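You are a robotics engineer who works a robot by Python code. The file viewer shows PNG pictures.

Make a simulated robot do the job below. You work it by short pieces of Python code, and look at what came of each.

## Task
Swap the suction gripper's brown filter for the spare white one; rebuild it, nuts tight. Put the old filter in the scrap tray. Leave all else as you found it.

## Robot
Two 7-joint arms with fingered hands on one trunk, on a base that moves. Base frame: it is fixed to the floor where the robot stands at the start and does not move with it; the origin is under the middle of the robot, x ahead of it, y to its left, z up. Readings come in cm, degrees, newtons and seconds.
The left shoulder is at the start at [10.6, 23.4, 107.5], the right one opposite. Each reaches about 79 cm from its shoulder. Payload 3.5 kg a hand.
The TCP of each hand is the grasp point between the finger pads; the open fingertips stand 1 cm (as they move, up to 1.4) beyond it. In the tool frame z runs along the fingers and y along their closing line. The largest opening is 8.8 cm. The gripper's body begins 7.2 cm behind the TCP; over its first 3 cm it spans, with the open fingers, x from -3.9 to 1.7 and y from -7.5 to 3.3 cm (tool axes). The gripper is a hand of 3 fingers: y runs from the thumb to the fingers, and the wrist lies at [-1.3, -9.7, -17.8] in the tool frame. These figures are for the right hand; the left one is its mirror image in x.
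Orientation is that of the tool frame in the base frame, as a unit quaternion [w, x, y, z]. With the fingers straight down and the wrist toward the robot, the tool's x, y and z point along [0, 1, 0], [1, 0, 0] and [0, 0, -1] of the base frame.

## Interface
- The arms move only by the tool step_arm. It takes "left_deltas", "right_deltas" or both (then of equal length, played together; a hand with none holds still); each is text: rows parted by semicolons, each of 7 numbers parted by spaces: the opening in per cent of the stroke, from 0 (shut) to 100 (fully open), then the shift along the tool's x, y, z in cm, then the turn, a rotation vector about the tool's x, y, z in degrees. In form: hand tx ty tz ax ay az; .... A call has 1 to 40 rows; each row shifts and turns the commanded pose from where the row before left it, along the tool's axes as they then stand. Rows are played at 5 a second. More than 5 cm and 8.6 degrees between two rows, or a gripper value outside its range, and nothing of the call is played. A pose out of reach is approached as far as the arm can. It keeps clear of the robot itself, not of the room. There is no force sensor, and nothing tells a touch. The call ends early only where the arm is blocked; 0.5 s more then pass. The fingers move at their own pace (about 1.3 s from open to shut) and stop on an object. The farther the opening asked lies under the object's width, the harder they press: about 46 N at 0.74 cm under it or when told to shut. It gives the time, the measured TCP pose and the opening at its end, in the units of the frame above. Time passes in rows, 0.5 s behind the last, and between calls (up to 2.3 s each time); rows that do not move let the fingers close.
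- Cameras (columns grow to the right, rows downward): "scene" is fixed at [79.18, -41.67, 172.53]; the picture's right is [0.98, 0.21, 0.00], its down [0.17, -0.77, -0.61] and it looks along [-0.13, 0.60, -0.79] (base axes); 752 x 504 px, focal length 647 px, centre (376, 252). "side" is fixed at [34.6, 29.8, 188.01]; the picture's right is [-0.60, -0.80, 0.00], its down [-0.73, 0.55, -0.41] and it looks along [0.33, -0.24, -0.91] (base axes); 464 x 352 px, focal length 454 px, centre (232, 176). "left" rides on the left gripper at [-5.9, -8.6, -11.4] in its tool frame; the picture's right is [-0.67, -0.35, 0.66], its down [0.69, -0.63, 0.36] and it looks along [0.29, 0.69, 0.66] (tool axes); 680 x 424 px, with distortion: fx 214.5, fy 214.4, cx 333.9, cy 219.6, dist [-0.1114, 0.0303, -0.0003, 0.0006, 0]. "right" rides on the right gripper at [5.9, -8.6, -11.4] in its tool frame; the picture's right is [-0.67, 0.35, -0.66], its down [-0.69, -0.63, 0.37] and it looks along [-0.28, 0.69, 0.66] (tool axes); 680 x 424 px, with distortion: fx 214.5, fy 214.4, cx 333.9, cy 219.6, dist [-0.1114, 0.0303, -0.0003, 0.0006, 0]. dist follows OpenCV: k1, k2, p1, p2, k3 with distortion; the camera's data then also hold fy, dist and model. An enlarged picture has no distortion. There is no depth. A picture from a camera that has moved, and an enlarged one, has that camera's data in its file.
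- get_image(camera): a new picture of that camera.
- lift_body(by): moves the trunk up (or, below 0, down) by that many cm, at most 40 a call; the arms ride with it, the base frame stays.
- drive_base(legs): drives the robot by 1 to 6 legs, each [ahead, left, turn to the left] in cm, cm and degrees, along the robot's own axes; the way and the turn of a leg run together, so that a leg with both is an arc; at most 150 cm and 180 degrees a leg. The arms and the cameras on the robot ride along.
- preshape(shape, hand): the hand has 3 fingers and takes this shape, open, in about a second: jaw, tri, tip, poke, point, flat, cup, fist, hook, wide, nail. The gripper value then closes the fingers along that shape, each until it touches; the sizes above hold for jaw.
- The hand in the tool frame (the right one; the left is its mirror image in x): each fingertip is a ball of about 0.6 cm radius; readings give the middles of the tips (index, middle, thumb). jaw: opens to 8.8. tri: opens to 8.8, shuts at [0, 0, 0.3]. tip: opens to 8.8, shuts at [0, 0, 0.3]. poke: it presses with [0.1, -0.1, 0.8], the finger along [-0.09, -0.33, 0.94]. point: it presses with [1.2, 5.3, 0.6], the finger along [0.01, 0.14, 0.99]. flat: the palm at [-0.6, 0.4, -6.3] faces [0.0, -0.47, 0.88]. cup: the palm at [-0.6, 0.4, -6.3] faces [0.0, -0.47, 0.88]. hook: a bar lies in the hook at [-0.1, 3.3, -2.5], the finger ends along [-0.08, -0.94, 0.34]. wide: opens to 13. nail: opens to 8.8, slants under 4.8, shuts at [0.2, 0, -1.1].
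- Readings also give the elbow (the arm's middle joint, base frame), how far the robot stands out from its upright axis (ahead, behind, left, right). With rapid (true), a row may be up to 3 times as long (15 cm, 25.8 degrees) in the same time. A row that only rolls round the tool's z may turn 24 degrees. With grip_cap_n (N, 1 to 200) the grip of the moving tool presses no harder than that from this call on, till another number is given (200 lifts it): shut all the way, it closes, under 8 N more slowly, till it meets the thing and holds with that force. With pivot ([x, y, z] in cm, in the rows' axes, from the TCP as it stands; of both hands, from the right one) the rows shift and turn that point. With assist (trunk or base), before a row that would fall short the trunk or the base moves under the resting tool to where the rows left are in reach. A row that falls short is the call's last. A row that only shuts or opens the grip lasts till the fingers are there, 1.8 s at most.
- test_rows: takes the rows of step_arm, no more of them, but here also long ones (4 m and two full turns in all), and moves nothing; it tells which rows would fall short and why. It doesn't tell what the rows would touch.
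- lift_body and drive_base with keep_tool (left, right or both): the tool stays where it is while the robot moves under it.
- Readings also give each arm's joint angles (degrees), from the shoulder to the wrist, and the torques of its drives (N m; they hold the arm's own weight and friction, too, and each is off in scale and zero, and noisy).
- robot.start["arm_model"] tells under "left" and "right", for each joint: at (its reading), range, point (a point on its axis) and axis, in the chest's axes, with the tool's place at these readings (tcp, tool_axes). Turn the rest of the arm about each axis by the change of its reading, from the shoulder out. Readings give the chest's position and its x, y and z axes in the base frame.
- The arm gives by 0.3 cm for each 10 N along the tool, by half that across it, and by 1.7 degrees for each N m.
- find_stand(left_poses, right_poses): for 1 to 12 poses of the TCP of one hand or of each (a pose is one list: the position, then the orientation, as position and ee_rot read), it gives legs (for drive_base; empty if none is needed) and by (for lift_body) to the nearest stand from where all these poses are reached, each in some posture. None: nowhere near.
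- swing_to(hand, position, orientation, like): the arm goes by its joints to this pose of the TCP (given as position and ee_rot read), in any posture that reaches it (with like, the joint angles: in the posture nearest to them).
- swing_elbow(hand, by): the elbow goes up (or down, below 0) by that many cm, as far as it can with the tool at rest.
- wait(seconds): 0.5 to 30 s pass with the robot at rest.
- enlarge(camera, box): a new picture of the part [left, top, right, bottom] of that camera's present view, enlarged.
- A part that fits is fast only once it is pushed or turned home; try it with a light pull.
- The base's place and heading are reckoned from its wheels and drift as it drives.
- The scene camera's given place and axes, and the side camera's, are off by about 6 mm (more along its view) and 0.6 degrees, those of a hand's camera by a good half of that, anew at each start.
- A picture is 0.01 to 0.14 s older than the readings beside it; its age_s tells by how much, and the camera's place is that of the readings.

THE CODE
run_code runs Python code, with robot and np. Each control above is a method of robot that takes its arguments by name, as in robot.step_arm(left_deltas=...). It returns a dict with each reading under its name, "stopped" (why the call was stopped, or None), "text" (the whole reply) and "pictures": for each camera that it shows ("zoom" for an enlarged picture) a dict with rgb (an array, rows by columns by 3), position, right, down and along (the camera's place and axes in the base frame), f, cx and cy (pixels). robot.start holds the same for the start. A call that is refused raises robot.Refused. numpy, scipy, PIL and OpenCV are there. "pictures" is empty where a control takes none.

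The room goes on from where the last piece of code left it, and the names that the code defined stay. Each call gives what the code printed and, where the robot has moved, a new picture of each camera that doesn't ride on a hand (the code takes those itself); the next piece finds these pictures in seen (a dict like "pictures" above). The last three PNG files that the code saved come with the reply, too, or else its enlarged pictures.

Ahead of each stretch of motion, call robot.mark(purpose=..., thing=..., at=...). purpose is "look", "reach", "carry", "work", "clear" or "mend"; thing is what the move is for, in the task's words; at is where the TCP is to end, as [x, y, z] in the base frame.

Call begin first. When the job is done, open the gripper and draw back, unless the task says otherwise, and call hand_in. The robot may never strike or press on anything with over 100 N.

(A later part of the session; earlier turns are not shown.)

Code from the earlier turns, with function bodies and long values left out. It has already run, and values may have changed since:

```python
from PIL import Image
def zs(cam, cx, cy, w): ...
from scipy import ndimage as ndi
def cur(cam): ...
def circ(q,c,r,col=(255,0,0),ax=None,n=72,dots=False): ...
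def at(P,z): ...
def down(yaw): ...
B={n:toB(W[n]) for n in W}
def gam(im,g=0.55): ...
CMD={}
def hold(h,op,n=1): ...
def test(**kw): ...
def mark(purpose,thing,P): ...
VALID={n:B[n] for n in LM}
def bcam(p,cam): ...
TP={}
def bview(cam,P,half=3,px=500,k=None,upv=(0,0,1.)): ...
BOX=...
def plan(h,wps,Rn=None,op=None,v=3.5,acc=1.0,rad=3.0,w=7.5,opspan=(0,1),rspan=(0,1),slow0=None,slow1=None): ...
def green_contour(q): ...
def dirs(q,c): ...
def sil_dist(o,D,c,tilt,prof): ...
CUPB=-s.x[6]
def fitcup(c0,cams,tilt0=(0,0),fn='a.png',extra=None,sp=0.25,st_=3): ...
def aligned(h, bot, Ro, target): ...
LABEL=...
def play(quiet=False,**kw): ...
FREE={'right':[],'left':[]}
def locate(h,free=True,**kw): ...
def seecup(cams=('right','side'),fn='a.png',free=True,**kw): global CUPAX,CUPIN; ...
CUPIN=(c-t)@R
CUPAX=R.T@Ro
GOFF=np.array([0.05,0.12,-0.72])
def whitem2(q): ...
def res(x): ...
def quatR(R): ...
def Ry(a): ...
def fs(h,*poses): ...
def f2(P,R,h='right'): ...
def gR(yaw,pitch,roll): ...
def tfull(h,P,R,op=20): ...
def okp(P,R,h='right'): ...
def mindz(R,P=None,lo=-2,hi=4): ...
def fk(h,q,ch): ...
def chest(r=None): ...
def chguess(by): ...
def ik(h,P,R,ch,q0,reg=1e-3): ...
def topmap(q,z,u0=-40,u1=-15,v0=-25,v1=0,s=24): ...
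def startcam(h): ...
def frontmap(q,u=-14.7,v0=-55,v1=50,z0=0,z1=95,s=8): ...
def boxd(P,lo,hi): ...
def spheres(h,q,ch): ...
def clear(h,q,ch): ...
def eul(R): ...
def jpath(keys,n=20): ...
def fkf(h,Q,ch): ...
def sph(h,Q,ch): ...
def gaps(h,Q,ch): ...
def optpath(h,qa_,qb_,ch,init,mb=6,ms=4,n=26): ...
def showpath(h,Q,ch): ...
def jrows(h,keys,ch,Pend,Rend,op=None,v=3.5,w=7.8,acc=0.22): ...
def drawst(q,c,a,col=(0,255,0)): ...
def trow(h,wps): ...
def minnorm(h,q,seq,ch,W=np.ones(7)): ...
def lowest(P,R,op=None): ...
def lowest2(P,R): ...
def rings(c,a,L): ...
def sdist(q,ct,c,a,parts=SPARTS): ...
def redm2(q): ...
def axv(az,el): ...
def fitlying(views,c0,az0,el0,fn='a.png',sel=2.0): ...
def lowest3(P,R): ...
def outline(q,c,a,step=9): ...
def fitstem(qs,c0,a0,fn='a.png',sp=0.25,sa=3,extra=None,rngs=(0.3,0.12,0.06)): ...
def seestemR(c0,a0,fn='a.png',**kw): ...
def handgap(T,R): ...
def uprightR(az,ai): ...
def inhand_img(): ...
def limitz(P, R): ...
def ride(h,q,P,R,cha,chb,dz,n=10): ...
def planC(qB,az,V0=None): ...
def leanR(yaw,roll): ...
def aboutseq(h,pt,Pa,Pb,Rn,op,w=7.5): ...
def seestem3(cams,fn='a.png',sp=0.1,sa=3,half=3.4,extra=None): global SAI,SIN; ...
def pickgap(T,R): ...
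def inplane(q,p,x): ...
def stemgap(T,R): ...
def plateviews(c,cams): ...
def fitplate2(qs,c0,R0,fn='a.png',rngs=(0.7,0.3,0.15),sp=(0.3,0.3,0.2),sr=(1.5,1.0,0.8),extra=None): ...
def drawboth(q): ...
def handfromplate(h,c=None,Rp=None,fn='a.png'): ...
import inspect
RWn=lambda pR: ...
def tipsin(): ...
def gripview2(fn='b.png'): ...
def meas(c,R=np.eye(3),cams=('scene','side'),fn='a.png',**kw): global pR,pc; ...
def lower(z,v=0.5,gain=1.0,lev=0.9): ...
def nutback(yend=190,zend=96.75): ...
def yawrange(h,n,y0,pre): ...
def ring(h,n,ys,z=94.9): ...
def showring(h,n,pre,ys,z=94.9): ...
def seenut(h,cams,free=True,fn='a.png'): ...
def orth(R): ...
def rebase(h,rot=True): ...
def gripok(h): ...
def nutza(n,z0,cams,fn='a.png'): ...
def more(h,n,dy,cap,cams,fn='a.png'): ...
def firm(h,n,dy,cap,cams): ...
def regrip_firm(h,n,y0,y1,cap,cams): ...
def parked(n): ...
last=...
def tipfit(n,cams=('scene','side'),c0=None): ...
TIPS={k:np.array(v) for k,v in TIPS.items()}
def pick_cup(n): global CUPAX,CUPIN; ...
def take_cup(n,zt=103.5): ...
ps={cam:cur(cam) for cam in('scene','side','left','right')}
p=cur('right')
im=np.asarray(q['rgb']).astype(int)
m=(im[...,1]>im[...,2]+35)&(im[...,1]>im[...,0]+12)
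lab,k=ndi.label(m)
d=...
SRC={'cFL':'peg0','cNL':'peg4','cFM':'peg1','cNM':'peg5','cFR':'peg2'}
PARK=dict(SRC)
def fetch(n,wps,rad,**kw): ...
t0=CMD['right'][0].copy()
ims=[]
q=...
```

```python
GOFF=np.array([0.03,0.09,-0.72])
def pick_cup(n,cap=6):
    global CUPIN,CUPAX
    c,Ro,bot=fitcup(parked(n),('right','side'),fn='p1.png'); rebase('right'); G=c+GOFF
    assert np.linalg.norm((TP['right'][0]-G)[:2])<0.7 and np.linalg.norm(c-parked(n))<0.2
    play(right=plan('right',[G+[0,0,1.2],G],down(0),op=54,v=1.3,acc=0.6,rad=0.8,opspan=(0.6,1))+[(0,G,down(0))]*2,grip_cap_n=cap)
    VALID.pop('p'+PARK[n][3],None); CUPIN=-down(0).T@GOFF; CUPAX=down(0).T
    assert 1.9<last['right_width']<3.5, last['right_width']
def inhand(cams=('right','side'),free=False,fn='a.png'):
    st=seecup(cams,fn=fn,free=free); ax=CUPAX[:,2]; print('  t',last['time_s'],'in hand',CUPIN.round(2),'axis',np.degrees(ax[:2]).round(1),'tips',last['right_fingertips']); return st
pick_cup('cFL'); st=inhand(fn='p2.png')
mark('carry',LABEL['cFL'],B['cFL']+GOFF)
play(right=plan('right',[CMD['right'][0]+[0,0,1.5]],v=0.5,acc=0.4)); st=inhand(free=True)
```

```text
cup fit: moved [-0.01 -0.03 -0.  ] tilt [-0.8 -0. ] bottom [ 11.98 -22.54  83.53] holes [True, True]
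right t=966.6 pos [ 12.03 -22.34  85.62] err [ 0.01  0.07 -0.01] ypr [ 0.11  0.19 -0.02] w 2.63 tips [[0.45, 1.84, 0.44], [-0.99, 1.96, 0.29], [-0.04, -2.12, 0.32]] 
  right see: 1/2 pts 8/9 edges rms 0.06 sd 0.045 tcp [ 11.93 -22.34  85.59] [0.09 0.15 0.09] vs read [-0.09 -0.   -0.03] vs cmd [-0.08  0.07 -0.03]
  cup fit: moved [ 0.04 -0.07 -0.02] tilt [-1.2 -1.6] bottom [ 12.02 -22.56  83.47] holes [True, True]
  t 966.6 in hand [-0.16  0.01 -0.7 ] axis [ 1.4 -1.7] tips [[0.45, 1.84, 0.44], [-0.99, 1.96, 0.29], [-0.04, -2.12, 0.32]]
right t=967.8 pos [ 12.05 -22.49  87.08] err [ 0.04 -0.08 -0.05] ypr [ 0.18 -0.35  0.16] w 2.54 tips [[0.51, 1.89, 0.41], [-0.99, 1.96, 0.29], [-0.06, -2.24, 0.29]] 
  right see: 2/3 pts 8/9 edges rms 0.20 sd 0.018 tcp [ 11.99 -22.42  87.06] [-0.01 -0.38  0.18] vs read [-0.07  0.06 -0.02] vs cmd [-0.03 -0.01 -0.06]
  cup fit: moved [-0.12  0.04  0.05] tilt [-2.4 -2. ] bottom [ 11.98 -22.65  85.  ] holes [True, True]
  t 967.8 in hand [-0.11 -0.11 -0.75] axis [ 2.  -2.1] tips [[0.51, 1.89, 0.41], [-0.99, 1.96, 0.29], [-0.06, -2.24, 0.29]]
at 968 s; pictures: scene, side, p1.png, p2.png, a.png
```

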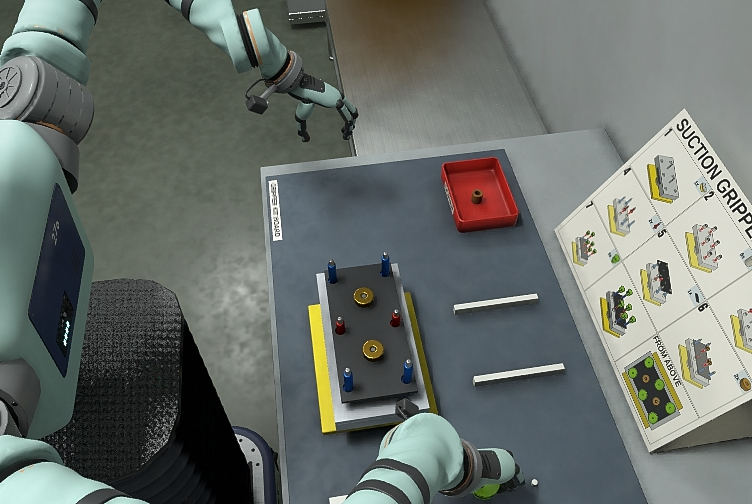

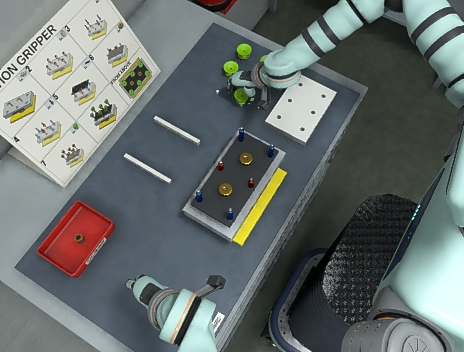

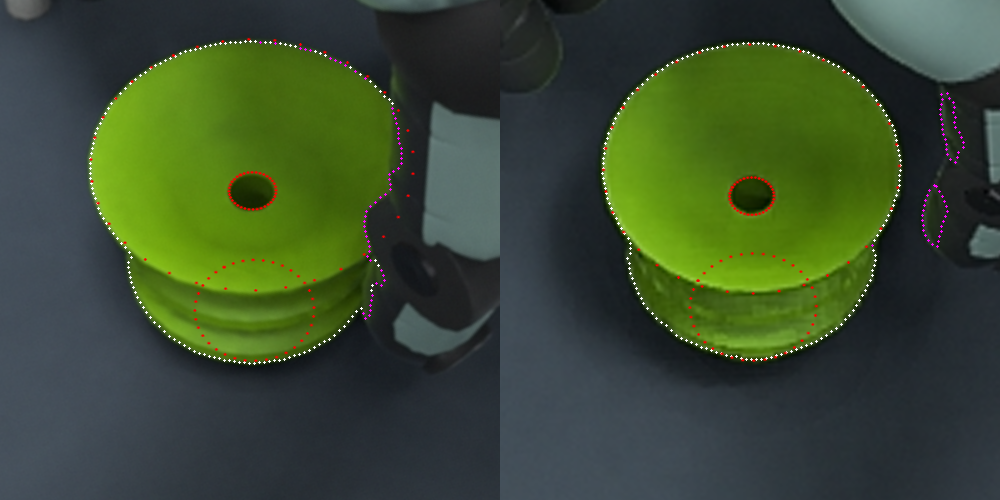

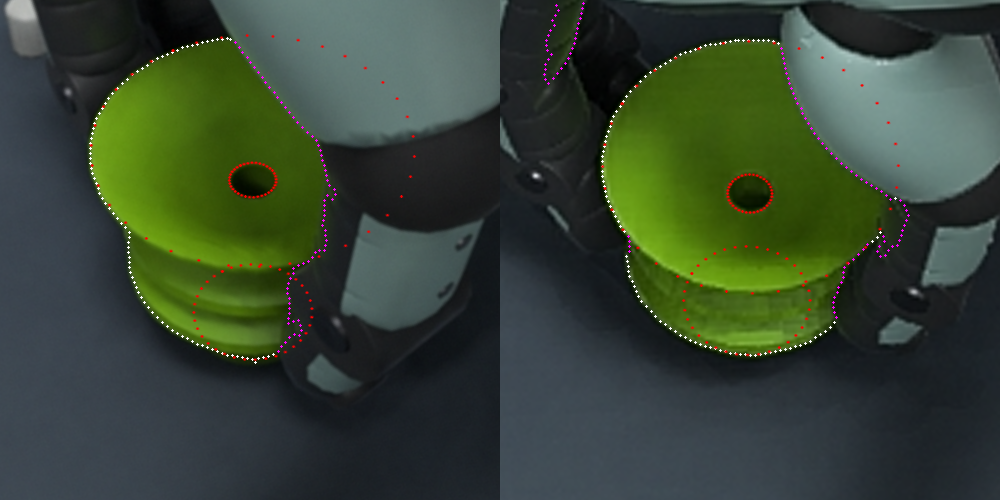

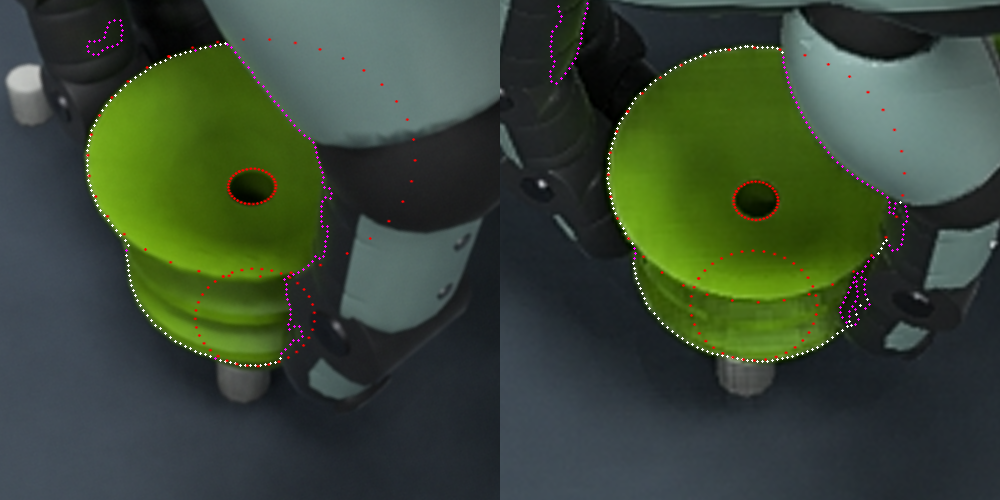

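```python
def take_cup(n,st,zt=103.5):
    rebase('right'); t0=CMD['right'][0].copy(); tip=TIPS[n]; c,Ro,bot=st
    Gp,Rn=aligned('right',bot,Ro,tip+[0,0,0.5]); Rn=orth(Rn@TP['right'][1].T@CMD['right'][1])
    f=min(0.75,max(0.45,(-17-t0[1])/(Gp[1]-t0[1]))); m=at(t0+(Gp-t0)*f,zt)
    seq=plan('right',[at(t0,92.5),m,at(Gp,zt),Gp],Rn,rad=[3,7,max(0.8,min(3,zt-Gp[2]-0.6))],v=3.4,acc=0.6,rspan=(0.1,0.8))
    tst=test(right=seq); assert tst=='ok',tst
    play(right=seq); assert last['right_width']>1.8,'lost'
    st=inhand(('right','side','scene'),free=True); print('  foot off tip',(st[2]-tip).round(2)); return st
st=take_cup('cFL',st)
```

```text
right t=971.6 pos [  4.06   9.12 101.1 ] err [-0.03  0.02  0.  ] ypr [0.31 2.11 1.84] w 2.72 tips [[0.53, 1.91, 0.48], [-0.89, 1.85, 0.29], [0.14, -2.06, 0.16]] 
  right see: 2/3 pts 13/13 edges rms 0.50 sd 0.027 tcp [  4.04   9.11 101.04] [0.23 2.36 1.8 ] vs read [-0.02 -0.01 -0.06] vs cmd [-0.05  0.01 -0.06]
  cup fit: moved [ 0.11  0.03 -0.03] tilt [-0.   1.7] bottom [ 3.99  8.99 98.93] holes [True, False, True]
  t 971.6 in hand [-0.09  0.01 -0.72] axis [ 2.4 -0.1] tips [[0.53, 1.91, 0.48], [-0.89, 1.85, 0.29], [0.14, -2.06, 0.16]]
  foot off tip [-0.02  0.03  0.41]
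at 972 s; pictures: scene, side, a.png
```

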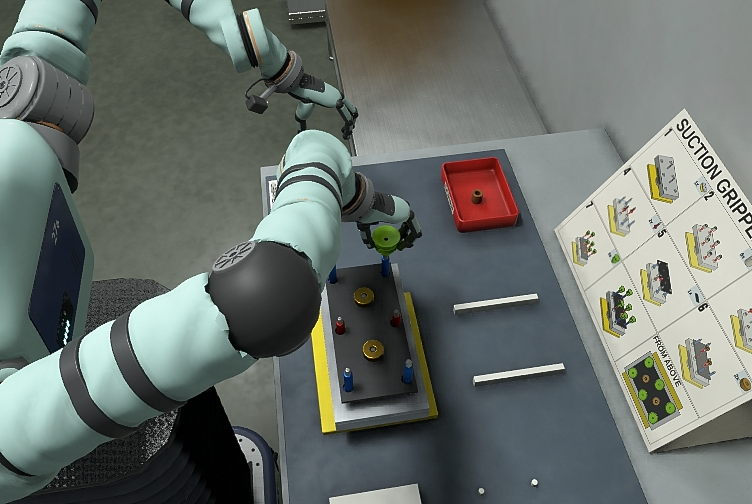

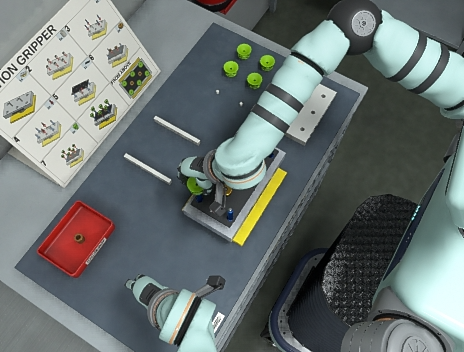

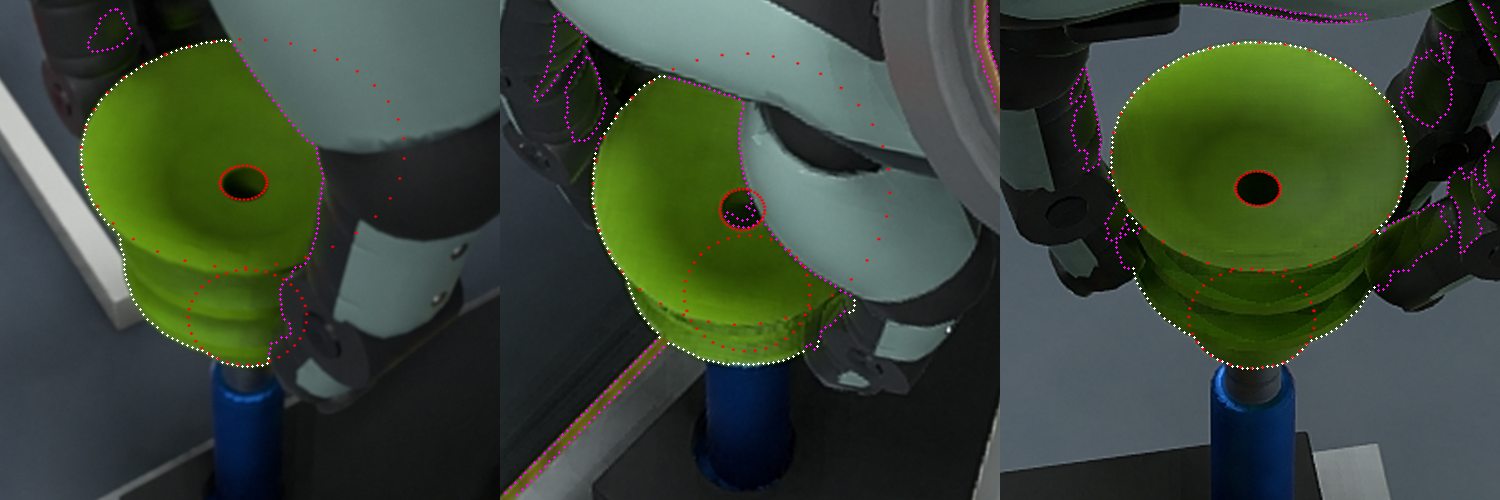

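```python
n='cFL'; tip=TIPS[n]; e=st[2]-tip; t0,R0=CMD['right']
mark('work',LABEL[n],B[n]+GOFF)
play(right=plan('right',[t0-e*[1,1,0.2],t0-e-[0,0,0.55]],v=0.4,acc=0.3,rad=0.1)); st=inhand(('right','side','scene'),fn='p1.png'); print('  foot off tip',(st[2]-tip).round(2))
assert st[2][2]<tip[2]-0.3
t1=CMD['right'][0]
play(right=hold('right',0,2)+plan('right',[t1-[0,0,0.4+0.35]],v=0.3,acc=0.3),grip_cap_n=18); st=inhand(('right','side','scene')); print('  foot off tip',(st[2]-tip).round(2),'hole z',st[0][2].round(2),last['right_joint torques'])
```

```text
right t=972.6 pos [  3.99   9.12 100.11] err [-0.12  0.05 -0.02] ypr [0.31 2.17 1.75] w 2.72 tips [[0.53, 1.91, 0.48], [-0.89, 1.85, 0.29], [0.14, -2.06, 0.16]] 
  right see: 2/2 pts 12/12 edges rms 0.52 sd 0.025 tcp [  3.97   9.19 100.2 ] [0.26 2.34 1.72] vs read [-0.02  0.08  0.09] vs cmd [-0.14  0.12  0.07]
  cup fit: moved [ 0.01  0.01 -0.01] tilt [-1.3  1.1] bottom [ 3.96  9.02 98.09] holes [True, False, True]
  t 972.6 in hand [-0.08  0.02 -0.71] axis [ 3.6 -0.6] tips [[0.53, 1.91, 0.48], [-0.89, 1.85, 0.29], [0.14, -2.06, 0.16]]
  foot off tip [-0.05  0.06 -0.43]
right t=973.9 pos [ 4.1   9.1  99.56] err [-0.01  0.03  0.18] ypr [0.15 2.46 1.53] w 2.44 tips [[0.65, 1.7, 0.31], [-0.93, 1.78, 0.32], [-0.03, -2.12, 0.18]] 
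  right see: 2/2 pts 14/14 edges rms 0.41 sd 0.024 tcp [ 4.03  9.18 99.62] [0.2  2.46 1.59] vs read [-0.07  0.08  0.06] vs cmd [-0.08  0.11  0.24]
  cup fit: moved [-0.03 -0.08  0.08] tilt [0.  0.5] bottom [ 4.01  8.99 97.59] holes [True, False, True]
  t 973.9 in hand [-0.15 -0.01 -0.8 ] axis [ 2.4 -1.1] tips [[0.65, 1.7, 0.31], [-0.93, 1.78, 0.32], [-0.03, -2.12, 0.18]]
  foot off tip [-0.    0.03 -0.93] hole z 100.41 [9.03, 4.23, 2.14, -1.97, 0.14, -0.04, 0.01]
at 974 s; pictures: scene, side, p1.png, a.png
```

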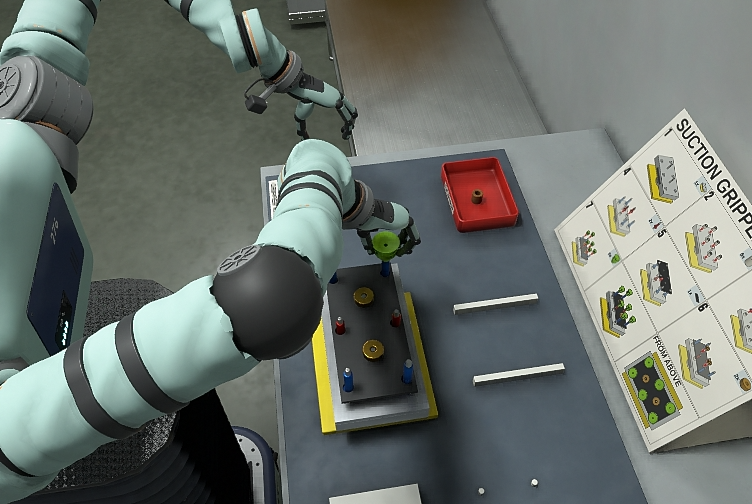

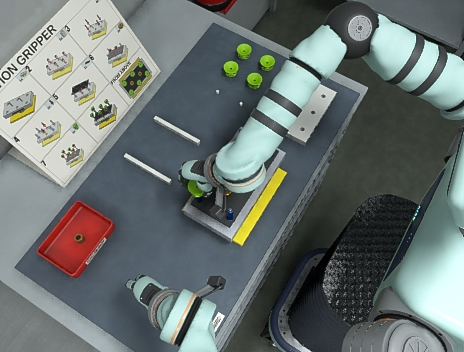

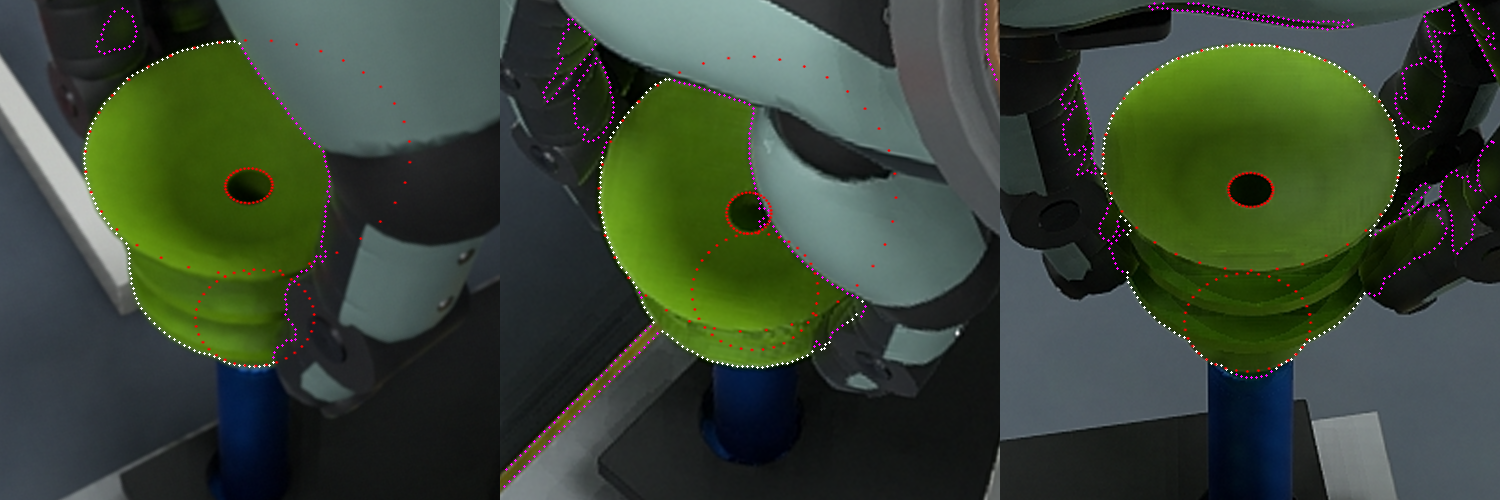

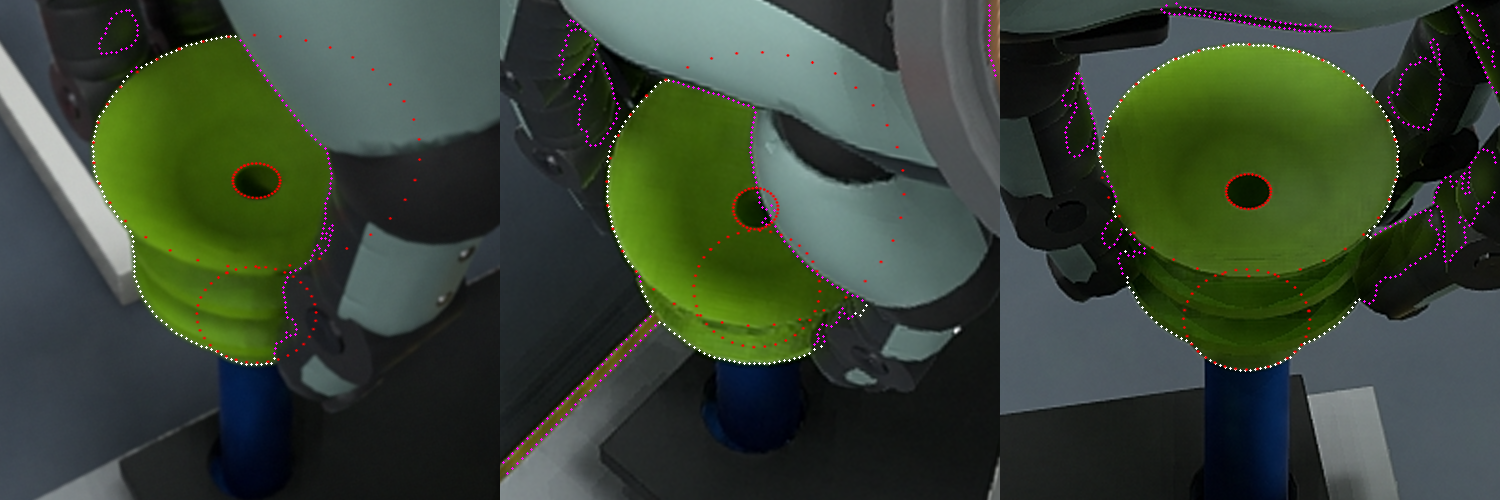

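```python
t1,R0=CMD['right']; t1=t1.copy()
play(right=[(0,t1-[0,0,0.15],R0),(0,t1-[0,0,0.3],R0),(0,t1-[0,0,0.3],R0)]); st=inhand(('right','side','scene'),fn='p1.png'); print('  hole z',st[0][2].round(2))
play(right=[(0,t1+[0,0,dz],R0) for dz in(-0.05,0.25,0.45,0.58)]); st=inhand(('right','side','scene')); print('  hole z',st[0][2].round(2))
```

```text
right t=974.6 pos [ 4.14  9.11 99.42] err [0.04 0.04 0.34] ypr [0.05 2.46 1.53] w 2.46 tips [[0.65, 1.7, 0.31], [-0.93, 1.78, 0.32], [-0.03, -2.12, 0.18]] 
  right see: 2/2 pts 13/13 edges rms 0.50 sd 0.024 tcp [ 4.06  9.2  99.55] [0.18 2.5  1.52] vs read [-0.08  0.09  0.14] vs cmd [-0.05  0.13  0.47]
  cup fit: moved [-0.03 -0.01  0.06] tilt [-0.1  0.6] bottom [ 4.01  9.   97.59] holes [True, False, True]
  t 974.6 in hand [-0.16 -0.05 -0.86] axis [ 2.6 -0.9] tips [[0.65, 1.7, 0.31], [-0.93, 1.78, 0.32], [-0.03, -2.12, 0.18]]
  hole z 100.41
right t=975.7 pos [ 4.21  9.09 99.77] err [ 0.1   0.02 -0.19] ypr [0.22 2.26 1.81] w 2.33 tips [[0.65, 1.7, 0.31], [-0.93, 1.78, 0.32], [-0.03, -2.12, 0.18]] 
  right see: 2/2 pts 14/14 edges rms 0.40 sd 0.025 tcp [ 4.07  9.18 99.73] [0.23 2.32 1.72] vs read [-0.14  0.08 -0.04] vs cmd [-0.04  0.11 -0.23]
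  cup fit: moved [-0.01  0.01 -0.17] tilt [0.2 0.7] bottom [ 4.01  8.99 97.59] holes [True, False, True]
  t 975.7 in hand [-0.16 -0.05 -0.69] axis [ 2.2 -1.1] tips [[0.65, 1.7, 0.31], [-0.93, 1.78, 0.32], [-0.03, -2.12, 0.18]]
  hole z 100.41
at 976 s; pictures: scene, side, p1.png, a.png
```

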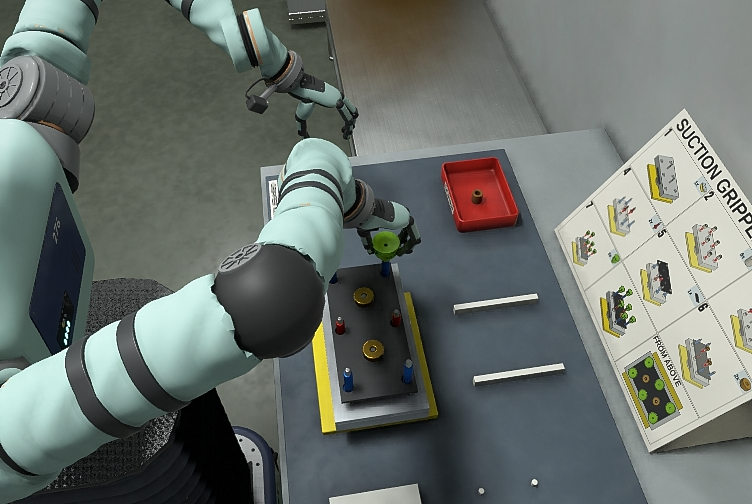

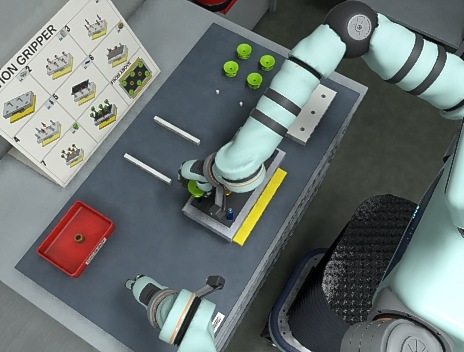

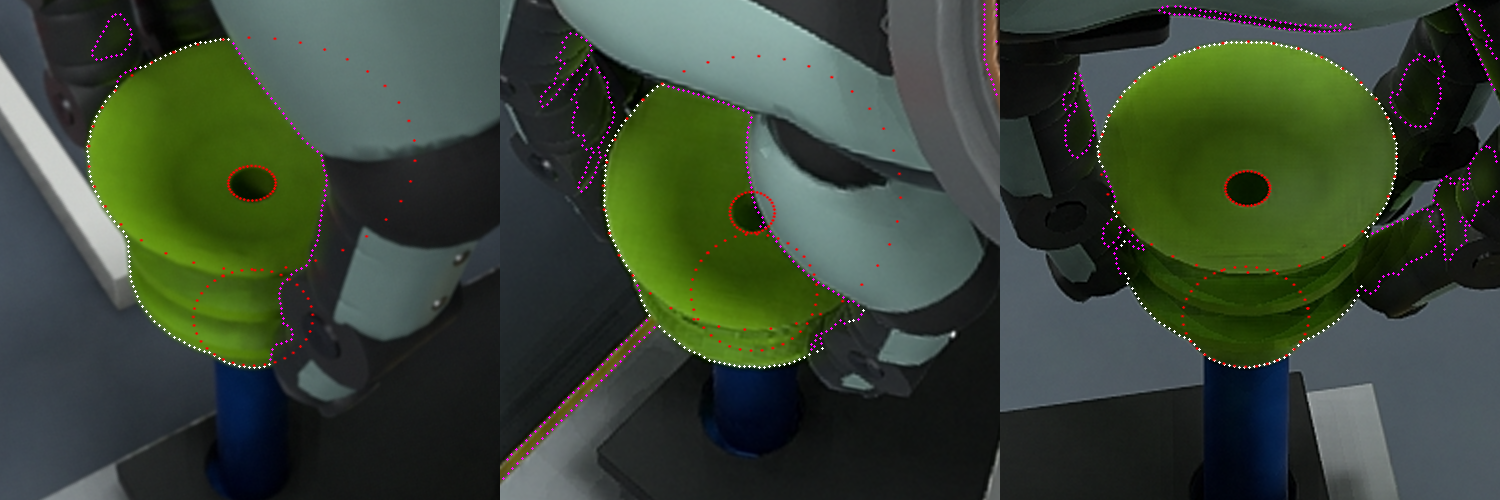

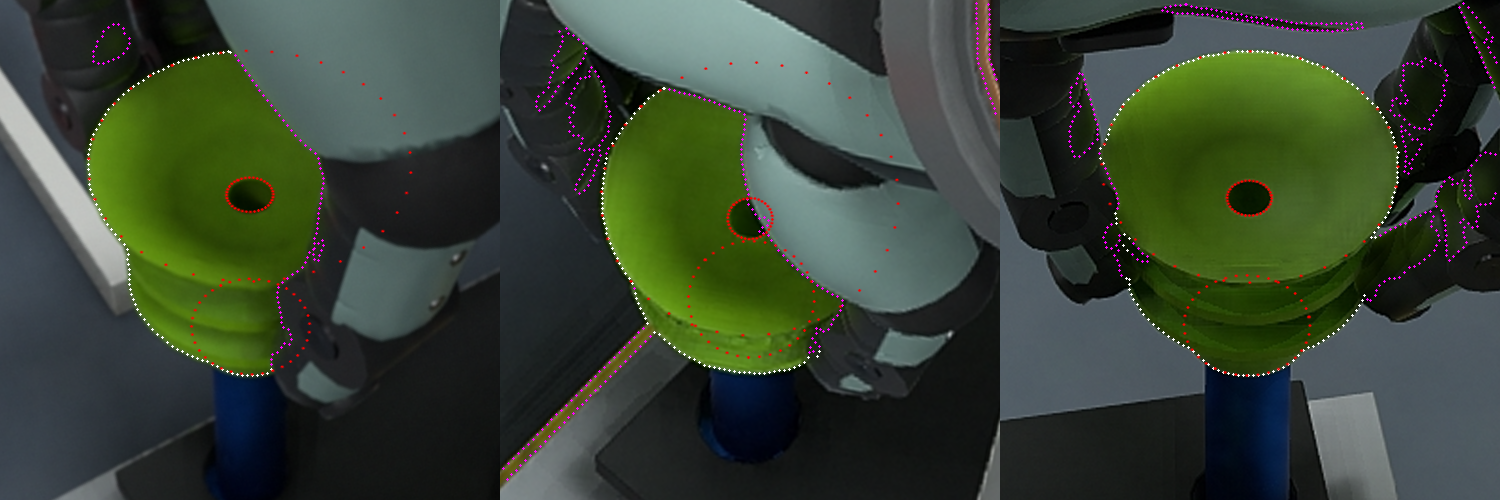

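```python
def leave(n):
    t0,R0=CMD['right']; mark('clear',LABEL[n],t0+[0,0,4])
    play(right=[(56,t0-[0,0,0.2],R0)],quiet=True); T=np.array(last['right_fingertips']); assert -3.6<T[2,1]<-2.6 and T[0,1]>2.6,T
    t,R=locate('right'); c,Ro,bot=fitcup(TIPS[n]+[0,0,1.89],('right','side','scene'),fn='p2.png'); SEAT[n]=c; print('  seated',n,c.round(2)); VALID[n]=c.copy(); rebase('right')
def away(nxt,zt=103.3):
    t0=CMD['right'][0].copy(); G=parked(nxt); f=min(0.7,max(0.4,(-16-t0[1])/(G[1]-t0[1])))
    fetch(nxt,[at(t0,zt),at(t0+(G-t0)*f,zt-0.3)],[min(2,zt-t0[2]-1.6) if t0[2]>99 else 2.2,7],slow0=(1.5,1.0),rspan=(0.1,0.7),opspan=(0.3,0.8))
def bring(n,zt=103.8):
    st=inhand(fn='p1.png'); assert abs(CUPIN[0]+0.1)<0.22 and abs(CUPIN[2]+0.72)<0.25 and np.abs(CUPAX[:2,2]).max()<0.1
    t0=CMD['right'][0].copy(); tip=TIPS[n]; Gp=tip+[0,0,0.5+CUPB]-down(0)@CUPIN
    f=min(0.75,max(0.45,(-17-t0[1])/(Gp[1]-t0[1]))); m=at(t0+(Gp-t0)*f,zt)
    seq=plan('right',[at(t0,92.5),m,at(Gp,zt),Gp],down(0),rad=[3,7,max(0.8,min(2.5,zt-Gp[2]-0.6))],v=3.4,acc=0.6,slow0=(0.8,0.6))
    tst=test(right=seq); assert tst=='ok',tst
    mark('carry',LABEL[n],B[n]+GOFF); play(right=seq); assert last['right_width']>1.8,'lost'
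    st=inhand(('right','side','scene'),free=True); print('  foot off tip',(st[2]-tip).round(2)); return st
def seat(n,st):
    tip=TIPS[n]; c,Ro,bot=st; e=bot-tip; t0,R0=CMD['right']; assert np.linalg.norm(e[:2])<0.55 and 0.15<e[2]<1.0 and Ro[2,2]>0.995
    mark('work',LABEL[n],B[n]+GOFF)
    if np.linalg.norm(e[:2])>0.2:
        play(right=plan('right',[t0-e+[0,0,0.3]],v=0.4,acc=0.3),quiet=True); st=inhand(('right','side','scene'),free=True); e=st[2]-tip; t0,R0=CMD['right']; print('  foot off tip',e.round(2)); assert np.linalg.norm(e[:2])<0.2
    play(right=plan('right',[t0-e*[1,1,0.15],t0-e-[0,0,0.55]],v=0.4,acc=0.3,rad=0.1)); st=inhand(('right','side','scene'),fn='p1.png'); e=st[2]-tip; print('  foot off tip',e.round(2))
    assert e[2]<-0.28 and np.linalg.norm(e[:2])<0.16
    t1=CMD['right'][0].copy(); tn=t1-[0,0,0.93+e[2]]
    play(right=hold('right',0,2)+[(0,t1+(tn-[0,0,0.62]-t1)*f,R0) for f in(0.25,0.55,0.8,1,1)]+[(0,tn+[0,0,dz],R0) for dz in(-0.35,-0.05,0.15,0.27)],grip_cap_n=18)
    st=inhand(('right','side','scene')); print('  after press and pull: hole z',st[0][2].round(2),'over seat',(st[2][2]-tip[2]+0.93).round(2),'pull',(CMD['right'][0][2]-TP['right'][0][2]).round(2)); return st
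SEAT={}
leave('cFL'); away('cNL'); pick_cup('cNL'); st=bring('cNL')
```

```text
Traceback (most recent call last):
  File "code260", line 27, in <module>
    leave('cFL'); away('cNL'); pick_cup('cNL'); st=bring('cNL')
    ~~~~~^^^^^^^
  File "code260", line 3, in leave
    play(right=[(56,t0-[0,0,0.2],R0)],quiet=True); T=np.array(last['right_fingertips']); assert -3.6<T[2,1]<-2.6 and T[0,1]>2.6,T
                                                                                                ^^^^^^^^^^^^^^^^^^^^^^^^^^^^^^^
AssertionError: [[ 0.59  1.92  0.3 ]
 [-0.93  2.02  0.42]
 [-0.03 -2.35  0.23]]
at 977 s; pictures: scene, side
```

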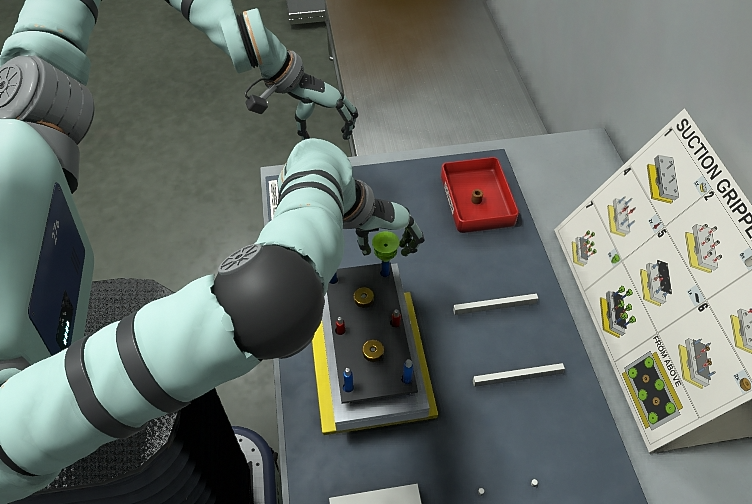

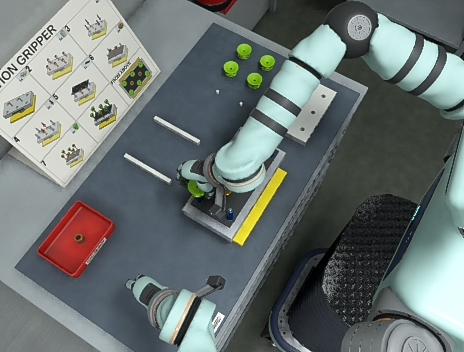

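```python
def leave(n):
    t0,R0=CMD['right']; mark('clear',LABEL[n],t0+[0,0,4])
    play(right=[(60,t0,R0)],quiet=True); T=np.array(last['right_fingertips']); assert -3.7<T[2,1]<-2.75 and T[0,1]>2.75,T
    t,R=locate('right'); c,Ro,bot=fitcup(TIPS[n]+[0,0,1.89],('right','side','scene'),fn='p2.png'); SEAT[n]=c; print('  seated',n,c.round(2)); VALID[n]=c.copy(); rebase('right')
leave('cFL'); away('cNL'); pick_cup('cNL'); st=bring('cNL')
```

```text
right see: 2/2 pts 14/14 edges rms 0.37 sd 0.024 tcp [ 4.05  9.18 99.66] [0.26 2.37 1.77] vs read [-0.1   0.05 -0.05] vs cmd [-0.06  0.11 -0.1 ]
  cup fit: moved [ 0.01  0.03 -0.  ] tilt [0.1 0.3] bottom [ 4.01  9.   97.59] holes [True, False, True]
  seated cFL [  4.02   8.99 100.41]
right t=981.7 pos [ 19.57 -29.53  88.12] err [ 0.04 -0.15 -0.11] ypr [0.18 0.25 0.3 ] w 5.49 tips [[0.52, 3.3, 0.41], [-1.03, 3.27, 0.3], [0.01, -3.42, 0.34]] 
  right see: 3/4 pts 0/0 edges rms 0.13 sd 0.026 tcp [ 19.47 -29.41  88.21] [-0.05  0.25  0.32] vs read [-0.1   0.11  0.1 ] vs cmd [-0.06 -0.04 -0.02]
  cup fit: moved [-0.04  0.07  0.08] tilt [-0.2  0. ] bottom [ 19.46 -29.4   83.61] holes [True, True]
right t=984.1 pos [ 19.43 -29.29  85.61] err [-0.06  0.01 -0.11] ypr [0.18 0.25 0.3 ] w 2.72 tips [[0.52, 1.86, 0.35], [-1.06, 1.84, 0.34], [0.01, -2.07, 0.19]] 
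  right see: 2/2 pts 0/0 edges rms 0.10 sd 0.036 tcp [ 19.44 -29.32  85.69] [0.01 0.18 0.23] vs read [ 0.02 -0.03  0.08] vs cmd [-0.04 -0.02 -0.03]
  cup fit: moved [-0.03 -0.03  0.04] tilt [ 0.2 -1.4] bottom [ 19.45 -29.43  83.63] holes [True, True]
  t 984.1 in hand [-0.12 -0.06 -0.76] axis [-0.  -1.6] tips [[0.52, 1.86, 0.35], [-1.06, 1.84, 0.34], [0.01, -2.07, 0.19]]
right t=989.1 pos [ -3.95   9.16 101.04] err [ 0.01  0.09 -0.04] ypr [ 0.02  0.19 -0.02] w 2.57 tips [[0.52, 1.77, 0.24], [-0.92, 1.82, 0.37], [0.02, -2.22, 0.3]] 
  right see: 1/1 pts 5/5 edges rms 0.79 sd 0.071 tcp [ -4.02   9.28 100.93] [-0.02  0.07 -0.11] vs read [-0.07  0.11 -0.1 ] vs cmd [-0.05  0.2  -0.15]
  cup fit: moved [-0.02 -0.02 -0.1 ] tilt [ 0.5 -2.1] bottom [-4.    9.16 98.77] holes [True, False, True]
  t 989.1 in hand [-0.14 -0.08 -0.66] axis [-0.4 -2. ] tips [[0.52, 1.77, 0.24], [-0.92, 1.82, 0.37], [0.02, -2.22, 0.3]]
  foot off tip [0.03 0.21 0.25]
at 989 s; pictures: scene, side, p2.png, p1.png, a.png
```

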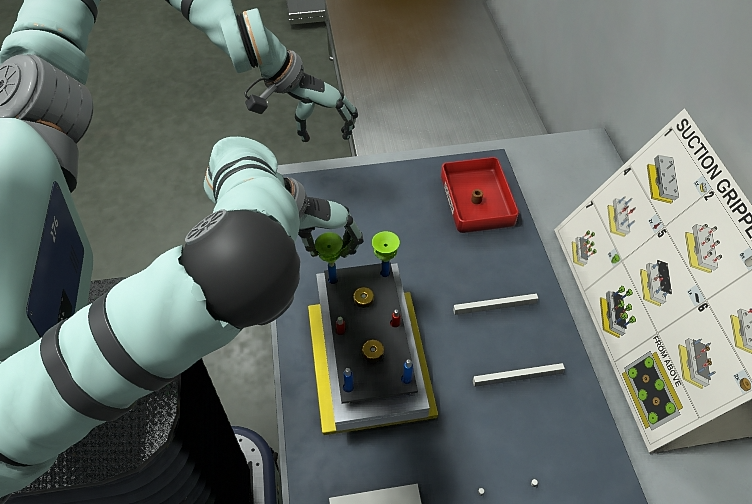

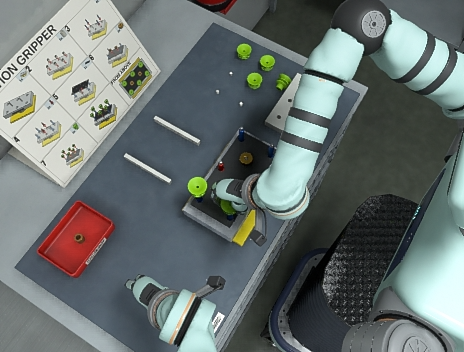

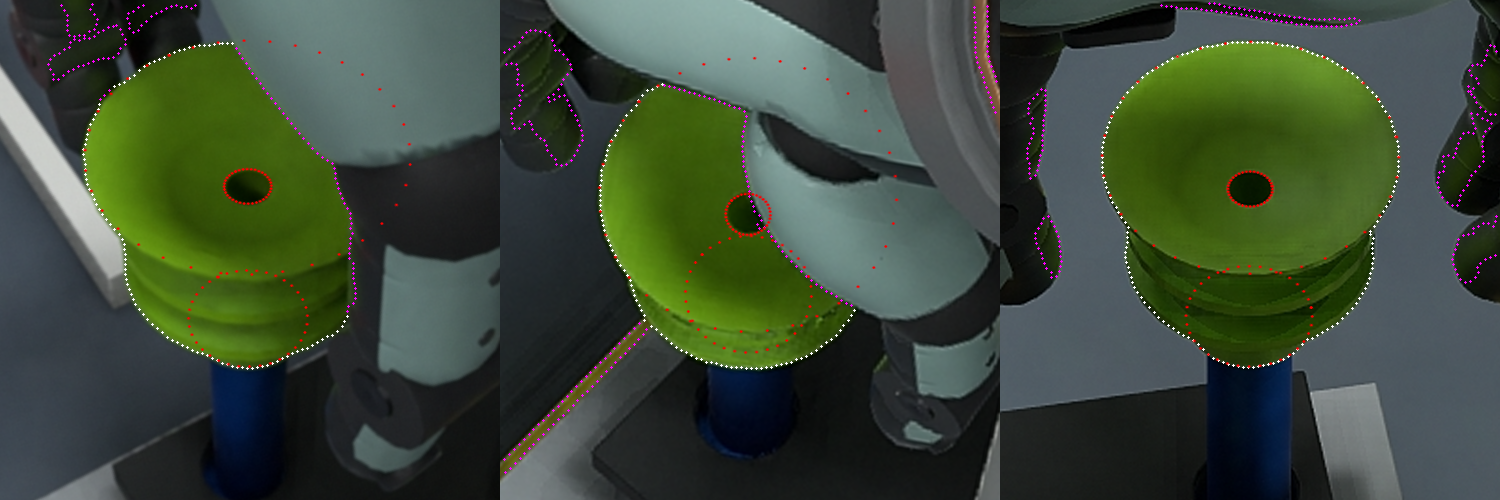

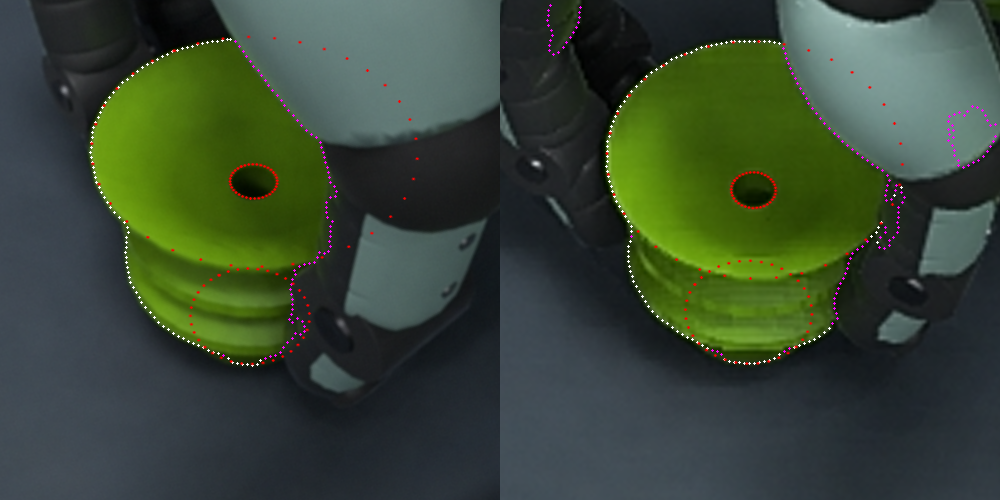

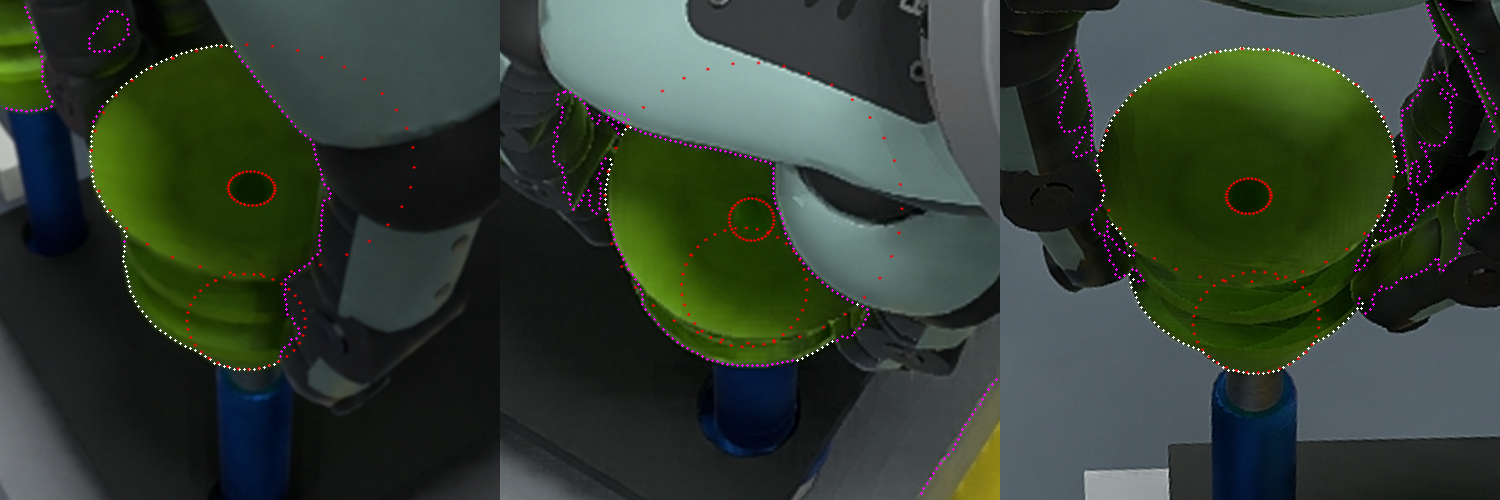

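```python
n='cNL'; tip=TIPS[n]
def stemmark(q,n):
    for z_,r_ in((TIPS[n][2]-0.95,0.6),(TIPS[n][2]-1.9,0.6),(93.35,0.6)): circ(q,at(TIPS[n],z_),r_,(255,255,0),dots=True,n=20)
st2=fitcup(st[0],('side','scene'),tilt0=(0.5,-2),fn='a.png',extra=lambda q:stemmark(q,n)); print((st2[2]-tip).round(2))
q=bview('right',tip-[0,0,1.2],4.5,700); stemmark(q,n); q['rgb']=gam(q['rgb'],.6); q2=bview('right',TIPS['cFL']-[0,0,1.2],5.5,700); stemmark(q2,'cFL'); q2['rgb']=gam(q2['rgb'],.6)
Image.fromarray(np.hstack([q['rgb'],q2['rgb']])).save('b.png')
```

```text
cup fit: moved [-0.01 -0.07  0.08] tilt [ 0.5 -1.4] bottom [-4.04  9.1  98.85] holes [False, True]
[-0.01  0.15  0.33]
at 989 s; pictures: a.png, b.png
```

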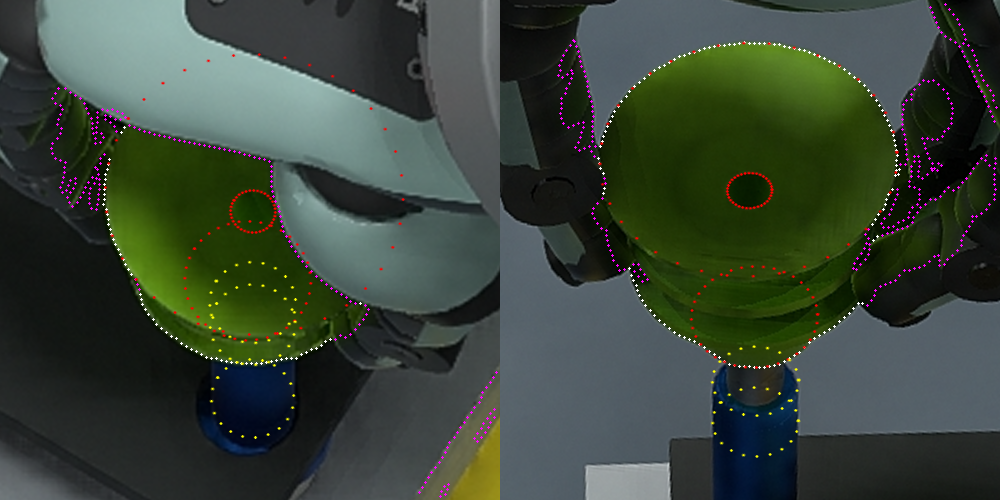

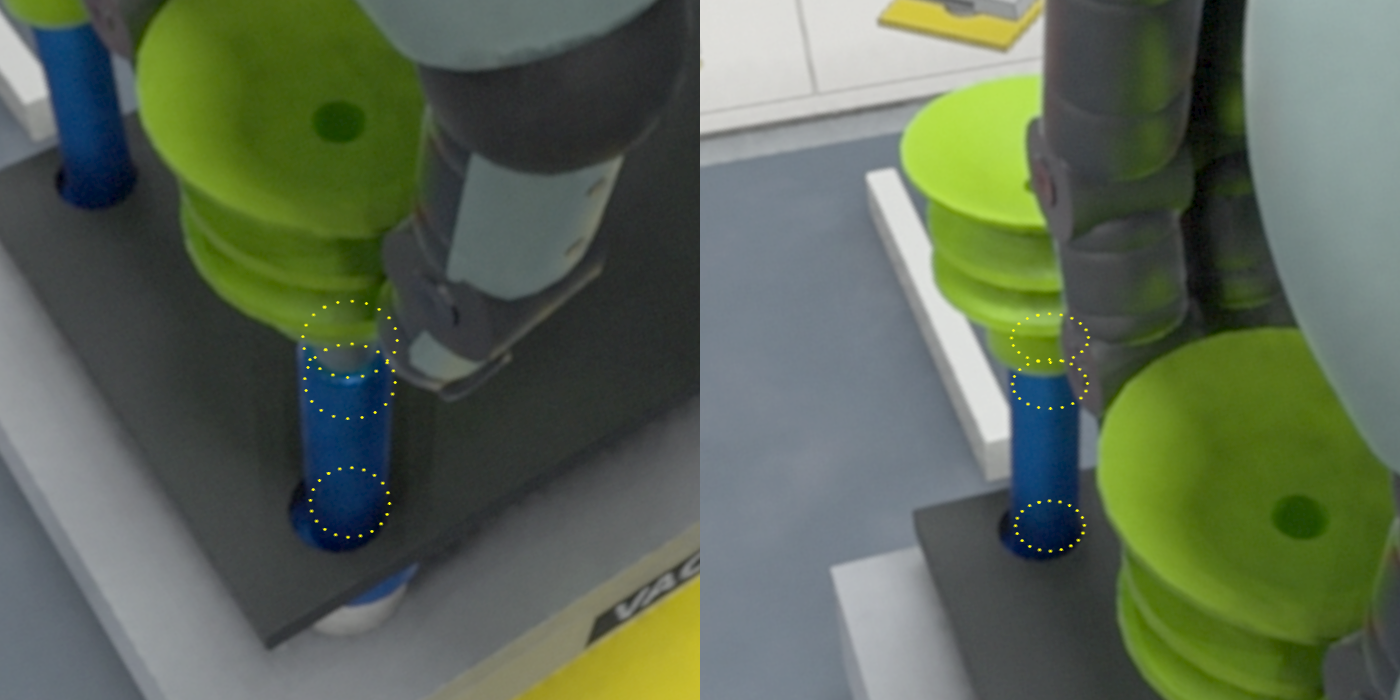

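```python
st=seat('cNL',st2)
```

```text
right t=990.2 pos [ -3.9    8.95 100.03] err [ 0.05  0.03 -0.17] ypr [0.02 0.12 0.08] w 2.57 tips [[0.52, 1.77, 0.24], [-0.92, 1.82, 0.37], [0.02, -2.22, 0.3]] 
  right see: 1/1 pts 4/4 edges rms 0.18 sd 0.073 tcp [ -3.9    9.06 100.03] [-0.04 -0.01 -0.01] vs read [ 0.   0.1 -0. ] vs cmd [ 0.05  0.13 -0.17]
  cup fit: moved [-0.09  0.    0.08] tilt [ 1.1 -1.9] bottom [-3.98  8.98 97.95] holes [True, False, False]
  t 990.2 in hand [-0.14 -0.17 -0.74] axis [-1.1 -1.9] tips [[0.52, 1.77, 0.24], [-0.92, 1.82, 0.37], [0.02, -2.22, 0.3]]
  foot off tip [ 0.05  0.03 -0.57]
right t=992.6 pos [-3.98  9.04 99.79] err [-0.02  0.11 -0.33] ypr [ 0.02 -0.04  0.1 ] w 2.29 tips [[0.65, 1.82, 0.31], [-0.92, 1.82, 0.37], [0.02, -2.09, 0.33]] 
  right see: 2/2 pts 5/5 edges rms 0.27 sd 0.051 tcp [-3.9   9.07 99.68] [-0.08 -0.05  0.11] vs read [ 0.08  0.04 -0.11] vs cmd [ 0.05  0.14 -0.44]
  cup fit: moved [ 0.08  0.1  -0.04] tilt [-0.7  0. ] bottom [-3.99  9.   97.55] holes [True, False, True]
  t 992.6 in hand [-0.04 -0.09 -0.69] axis [ 0.7 -0.1] tips [[0.65, 1.82, 0.31], [-0.92, 1.82, 0.37], [0.02, -2.09, 0.33]]
  after press and pull: hole z 100.37 over seat -0.04 pull 0.44
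at 993 s; pictures: scene, side, p1.png, a.png
```

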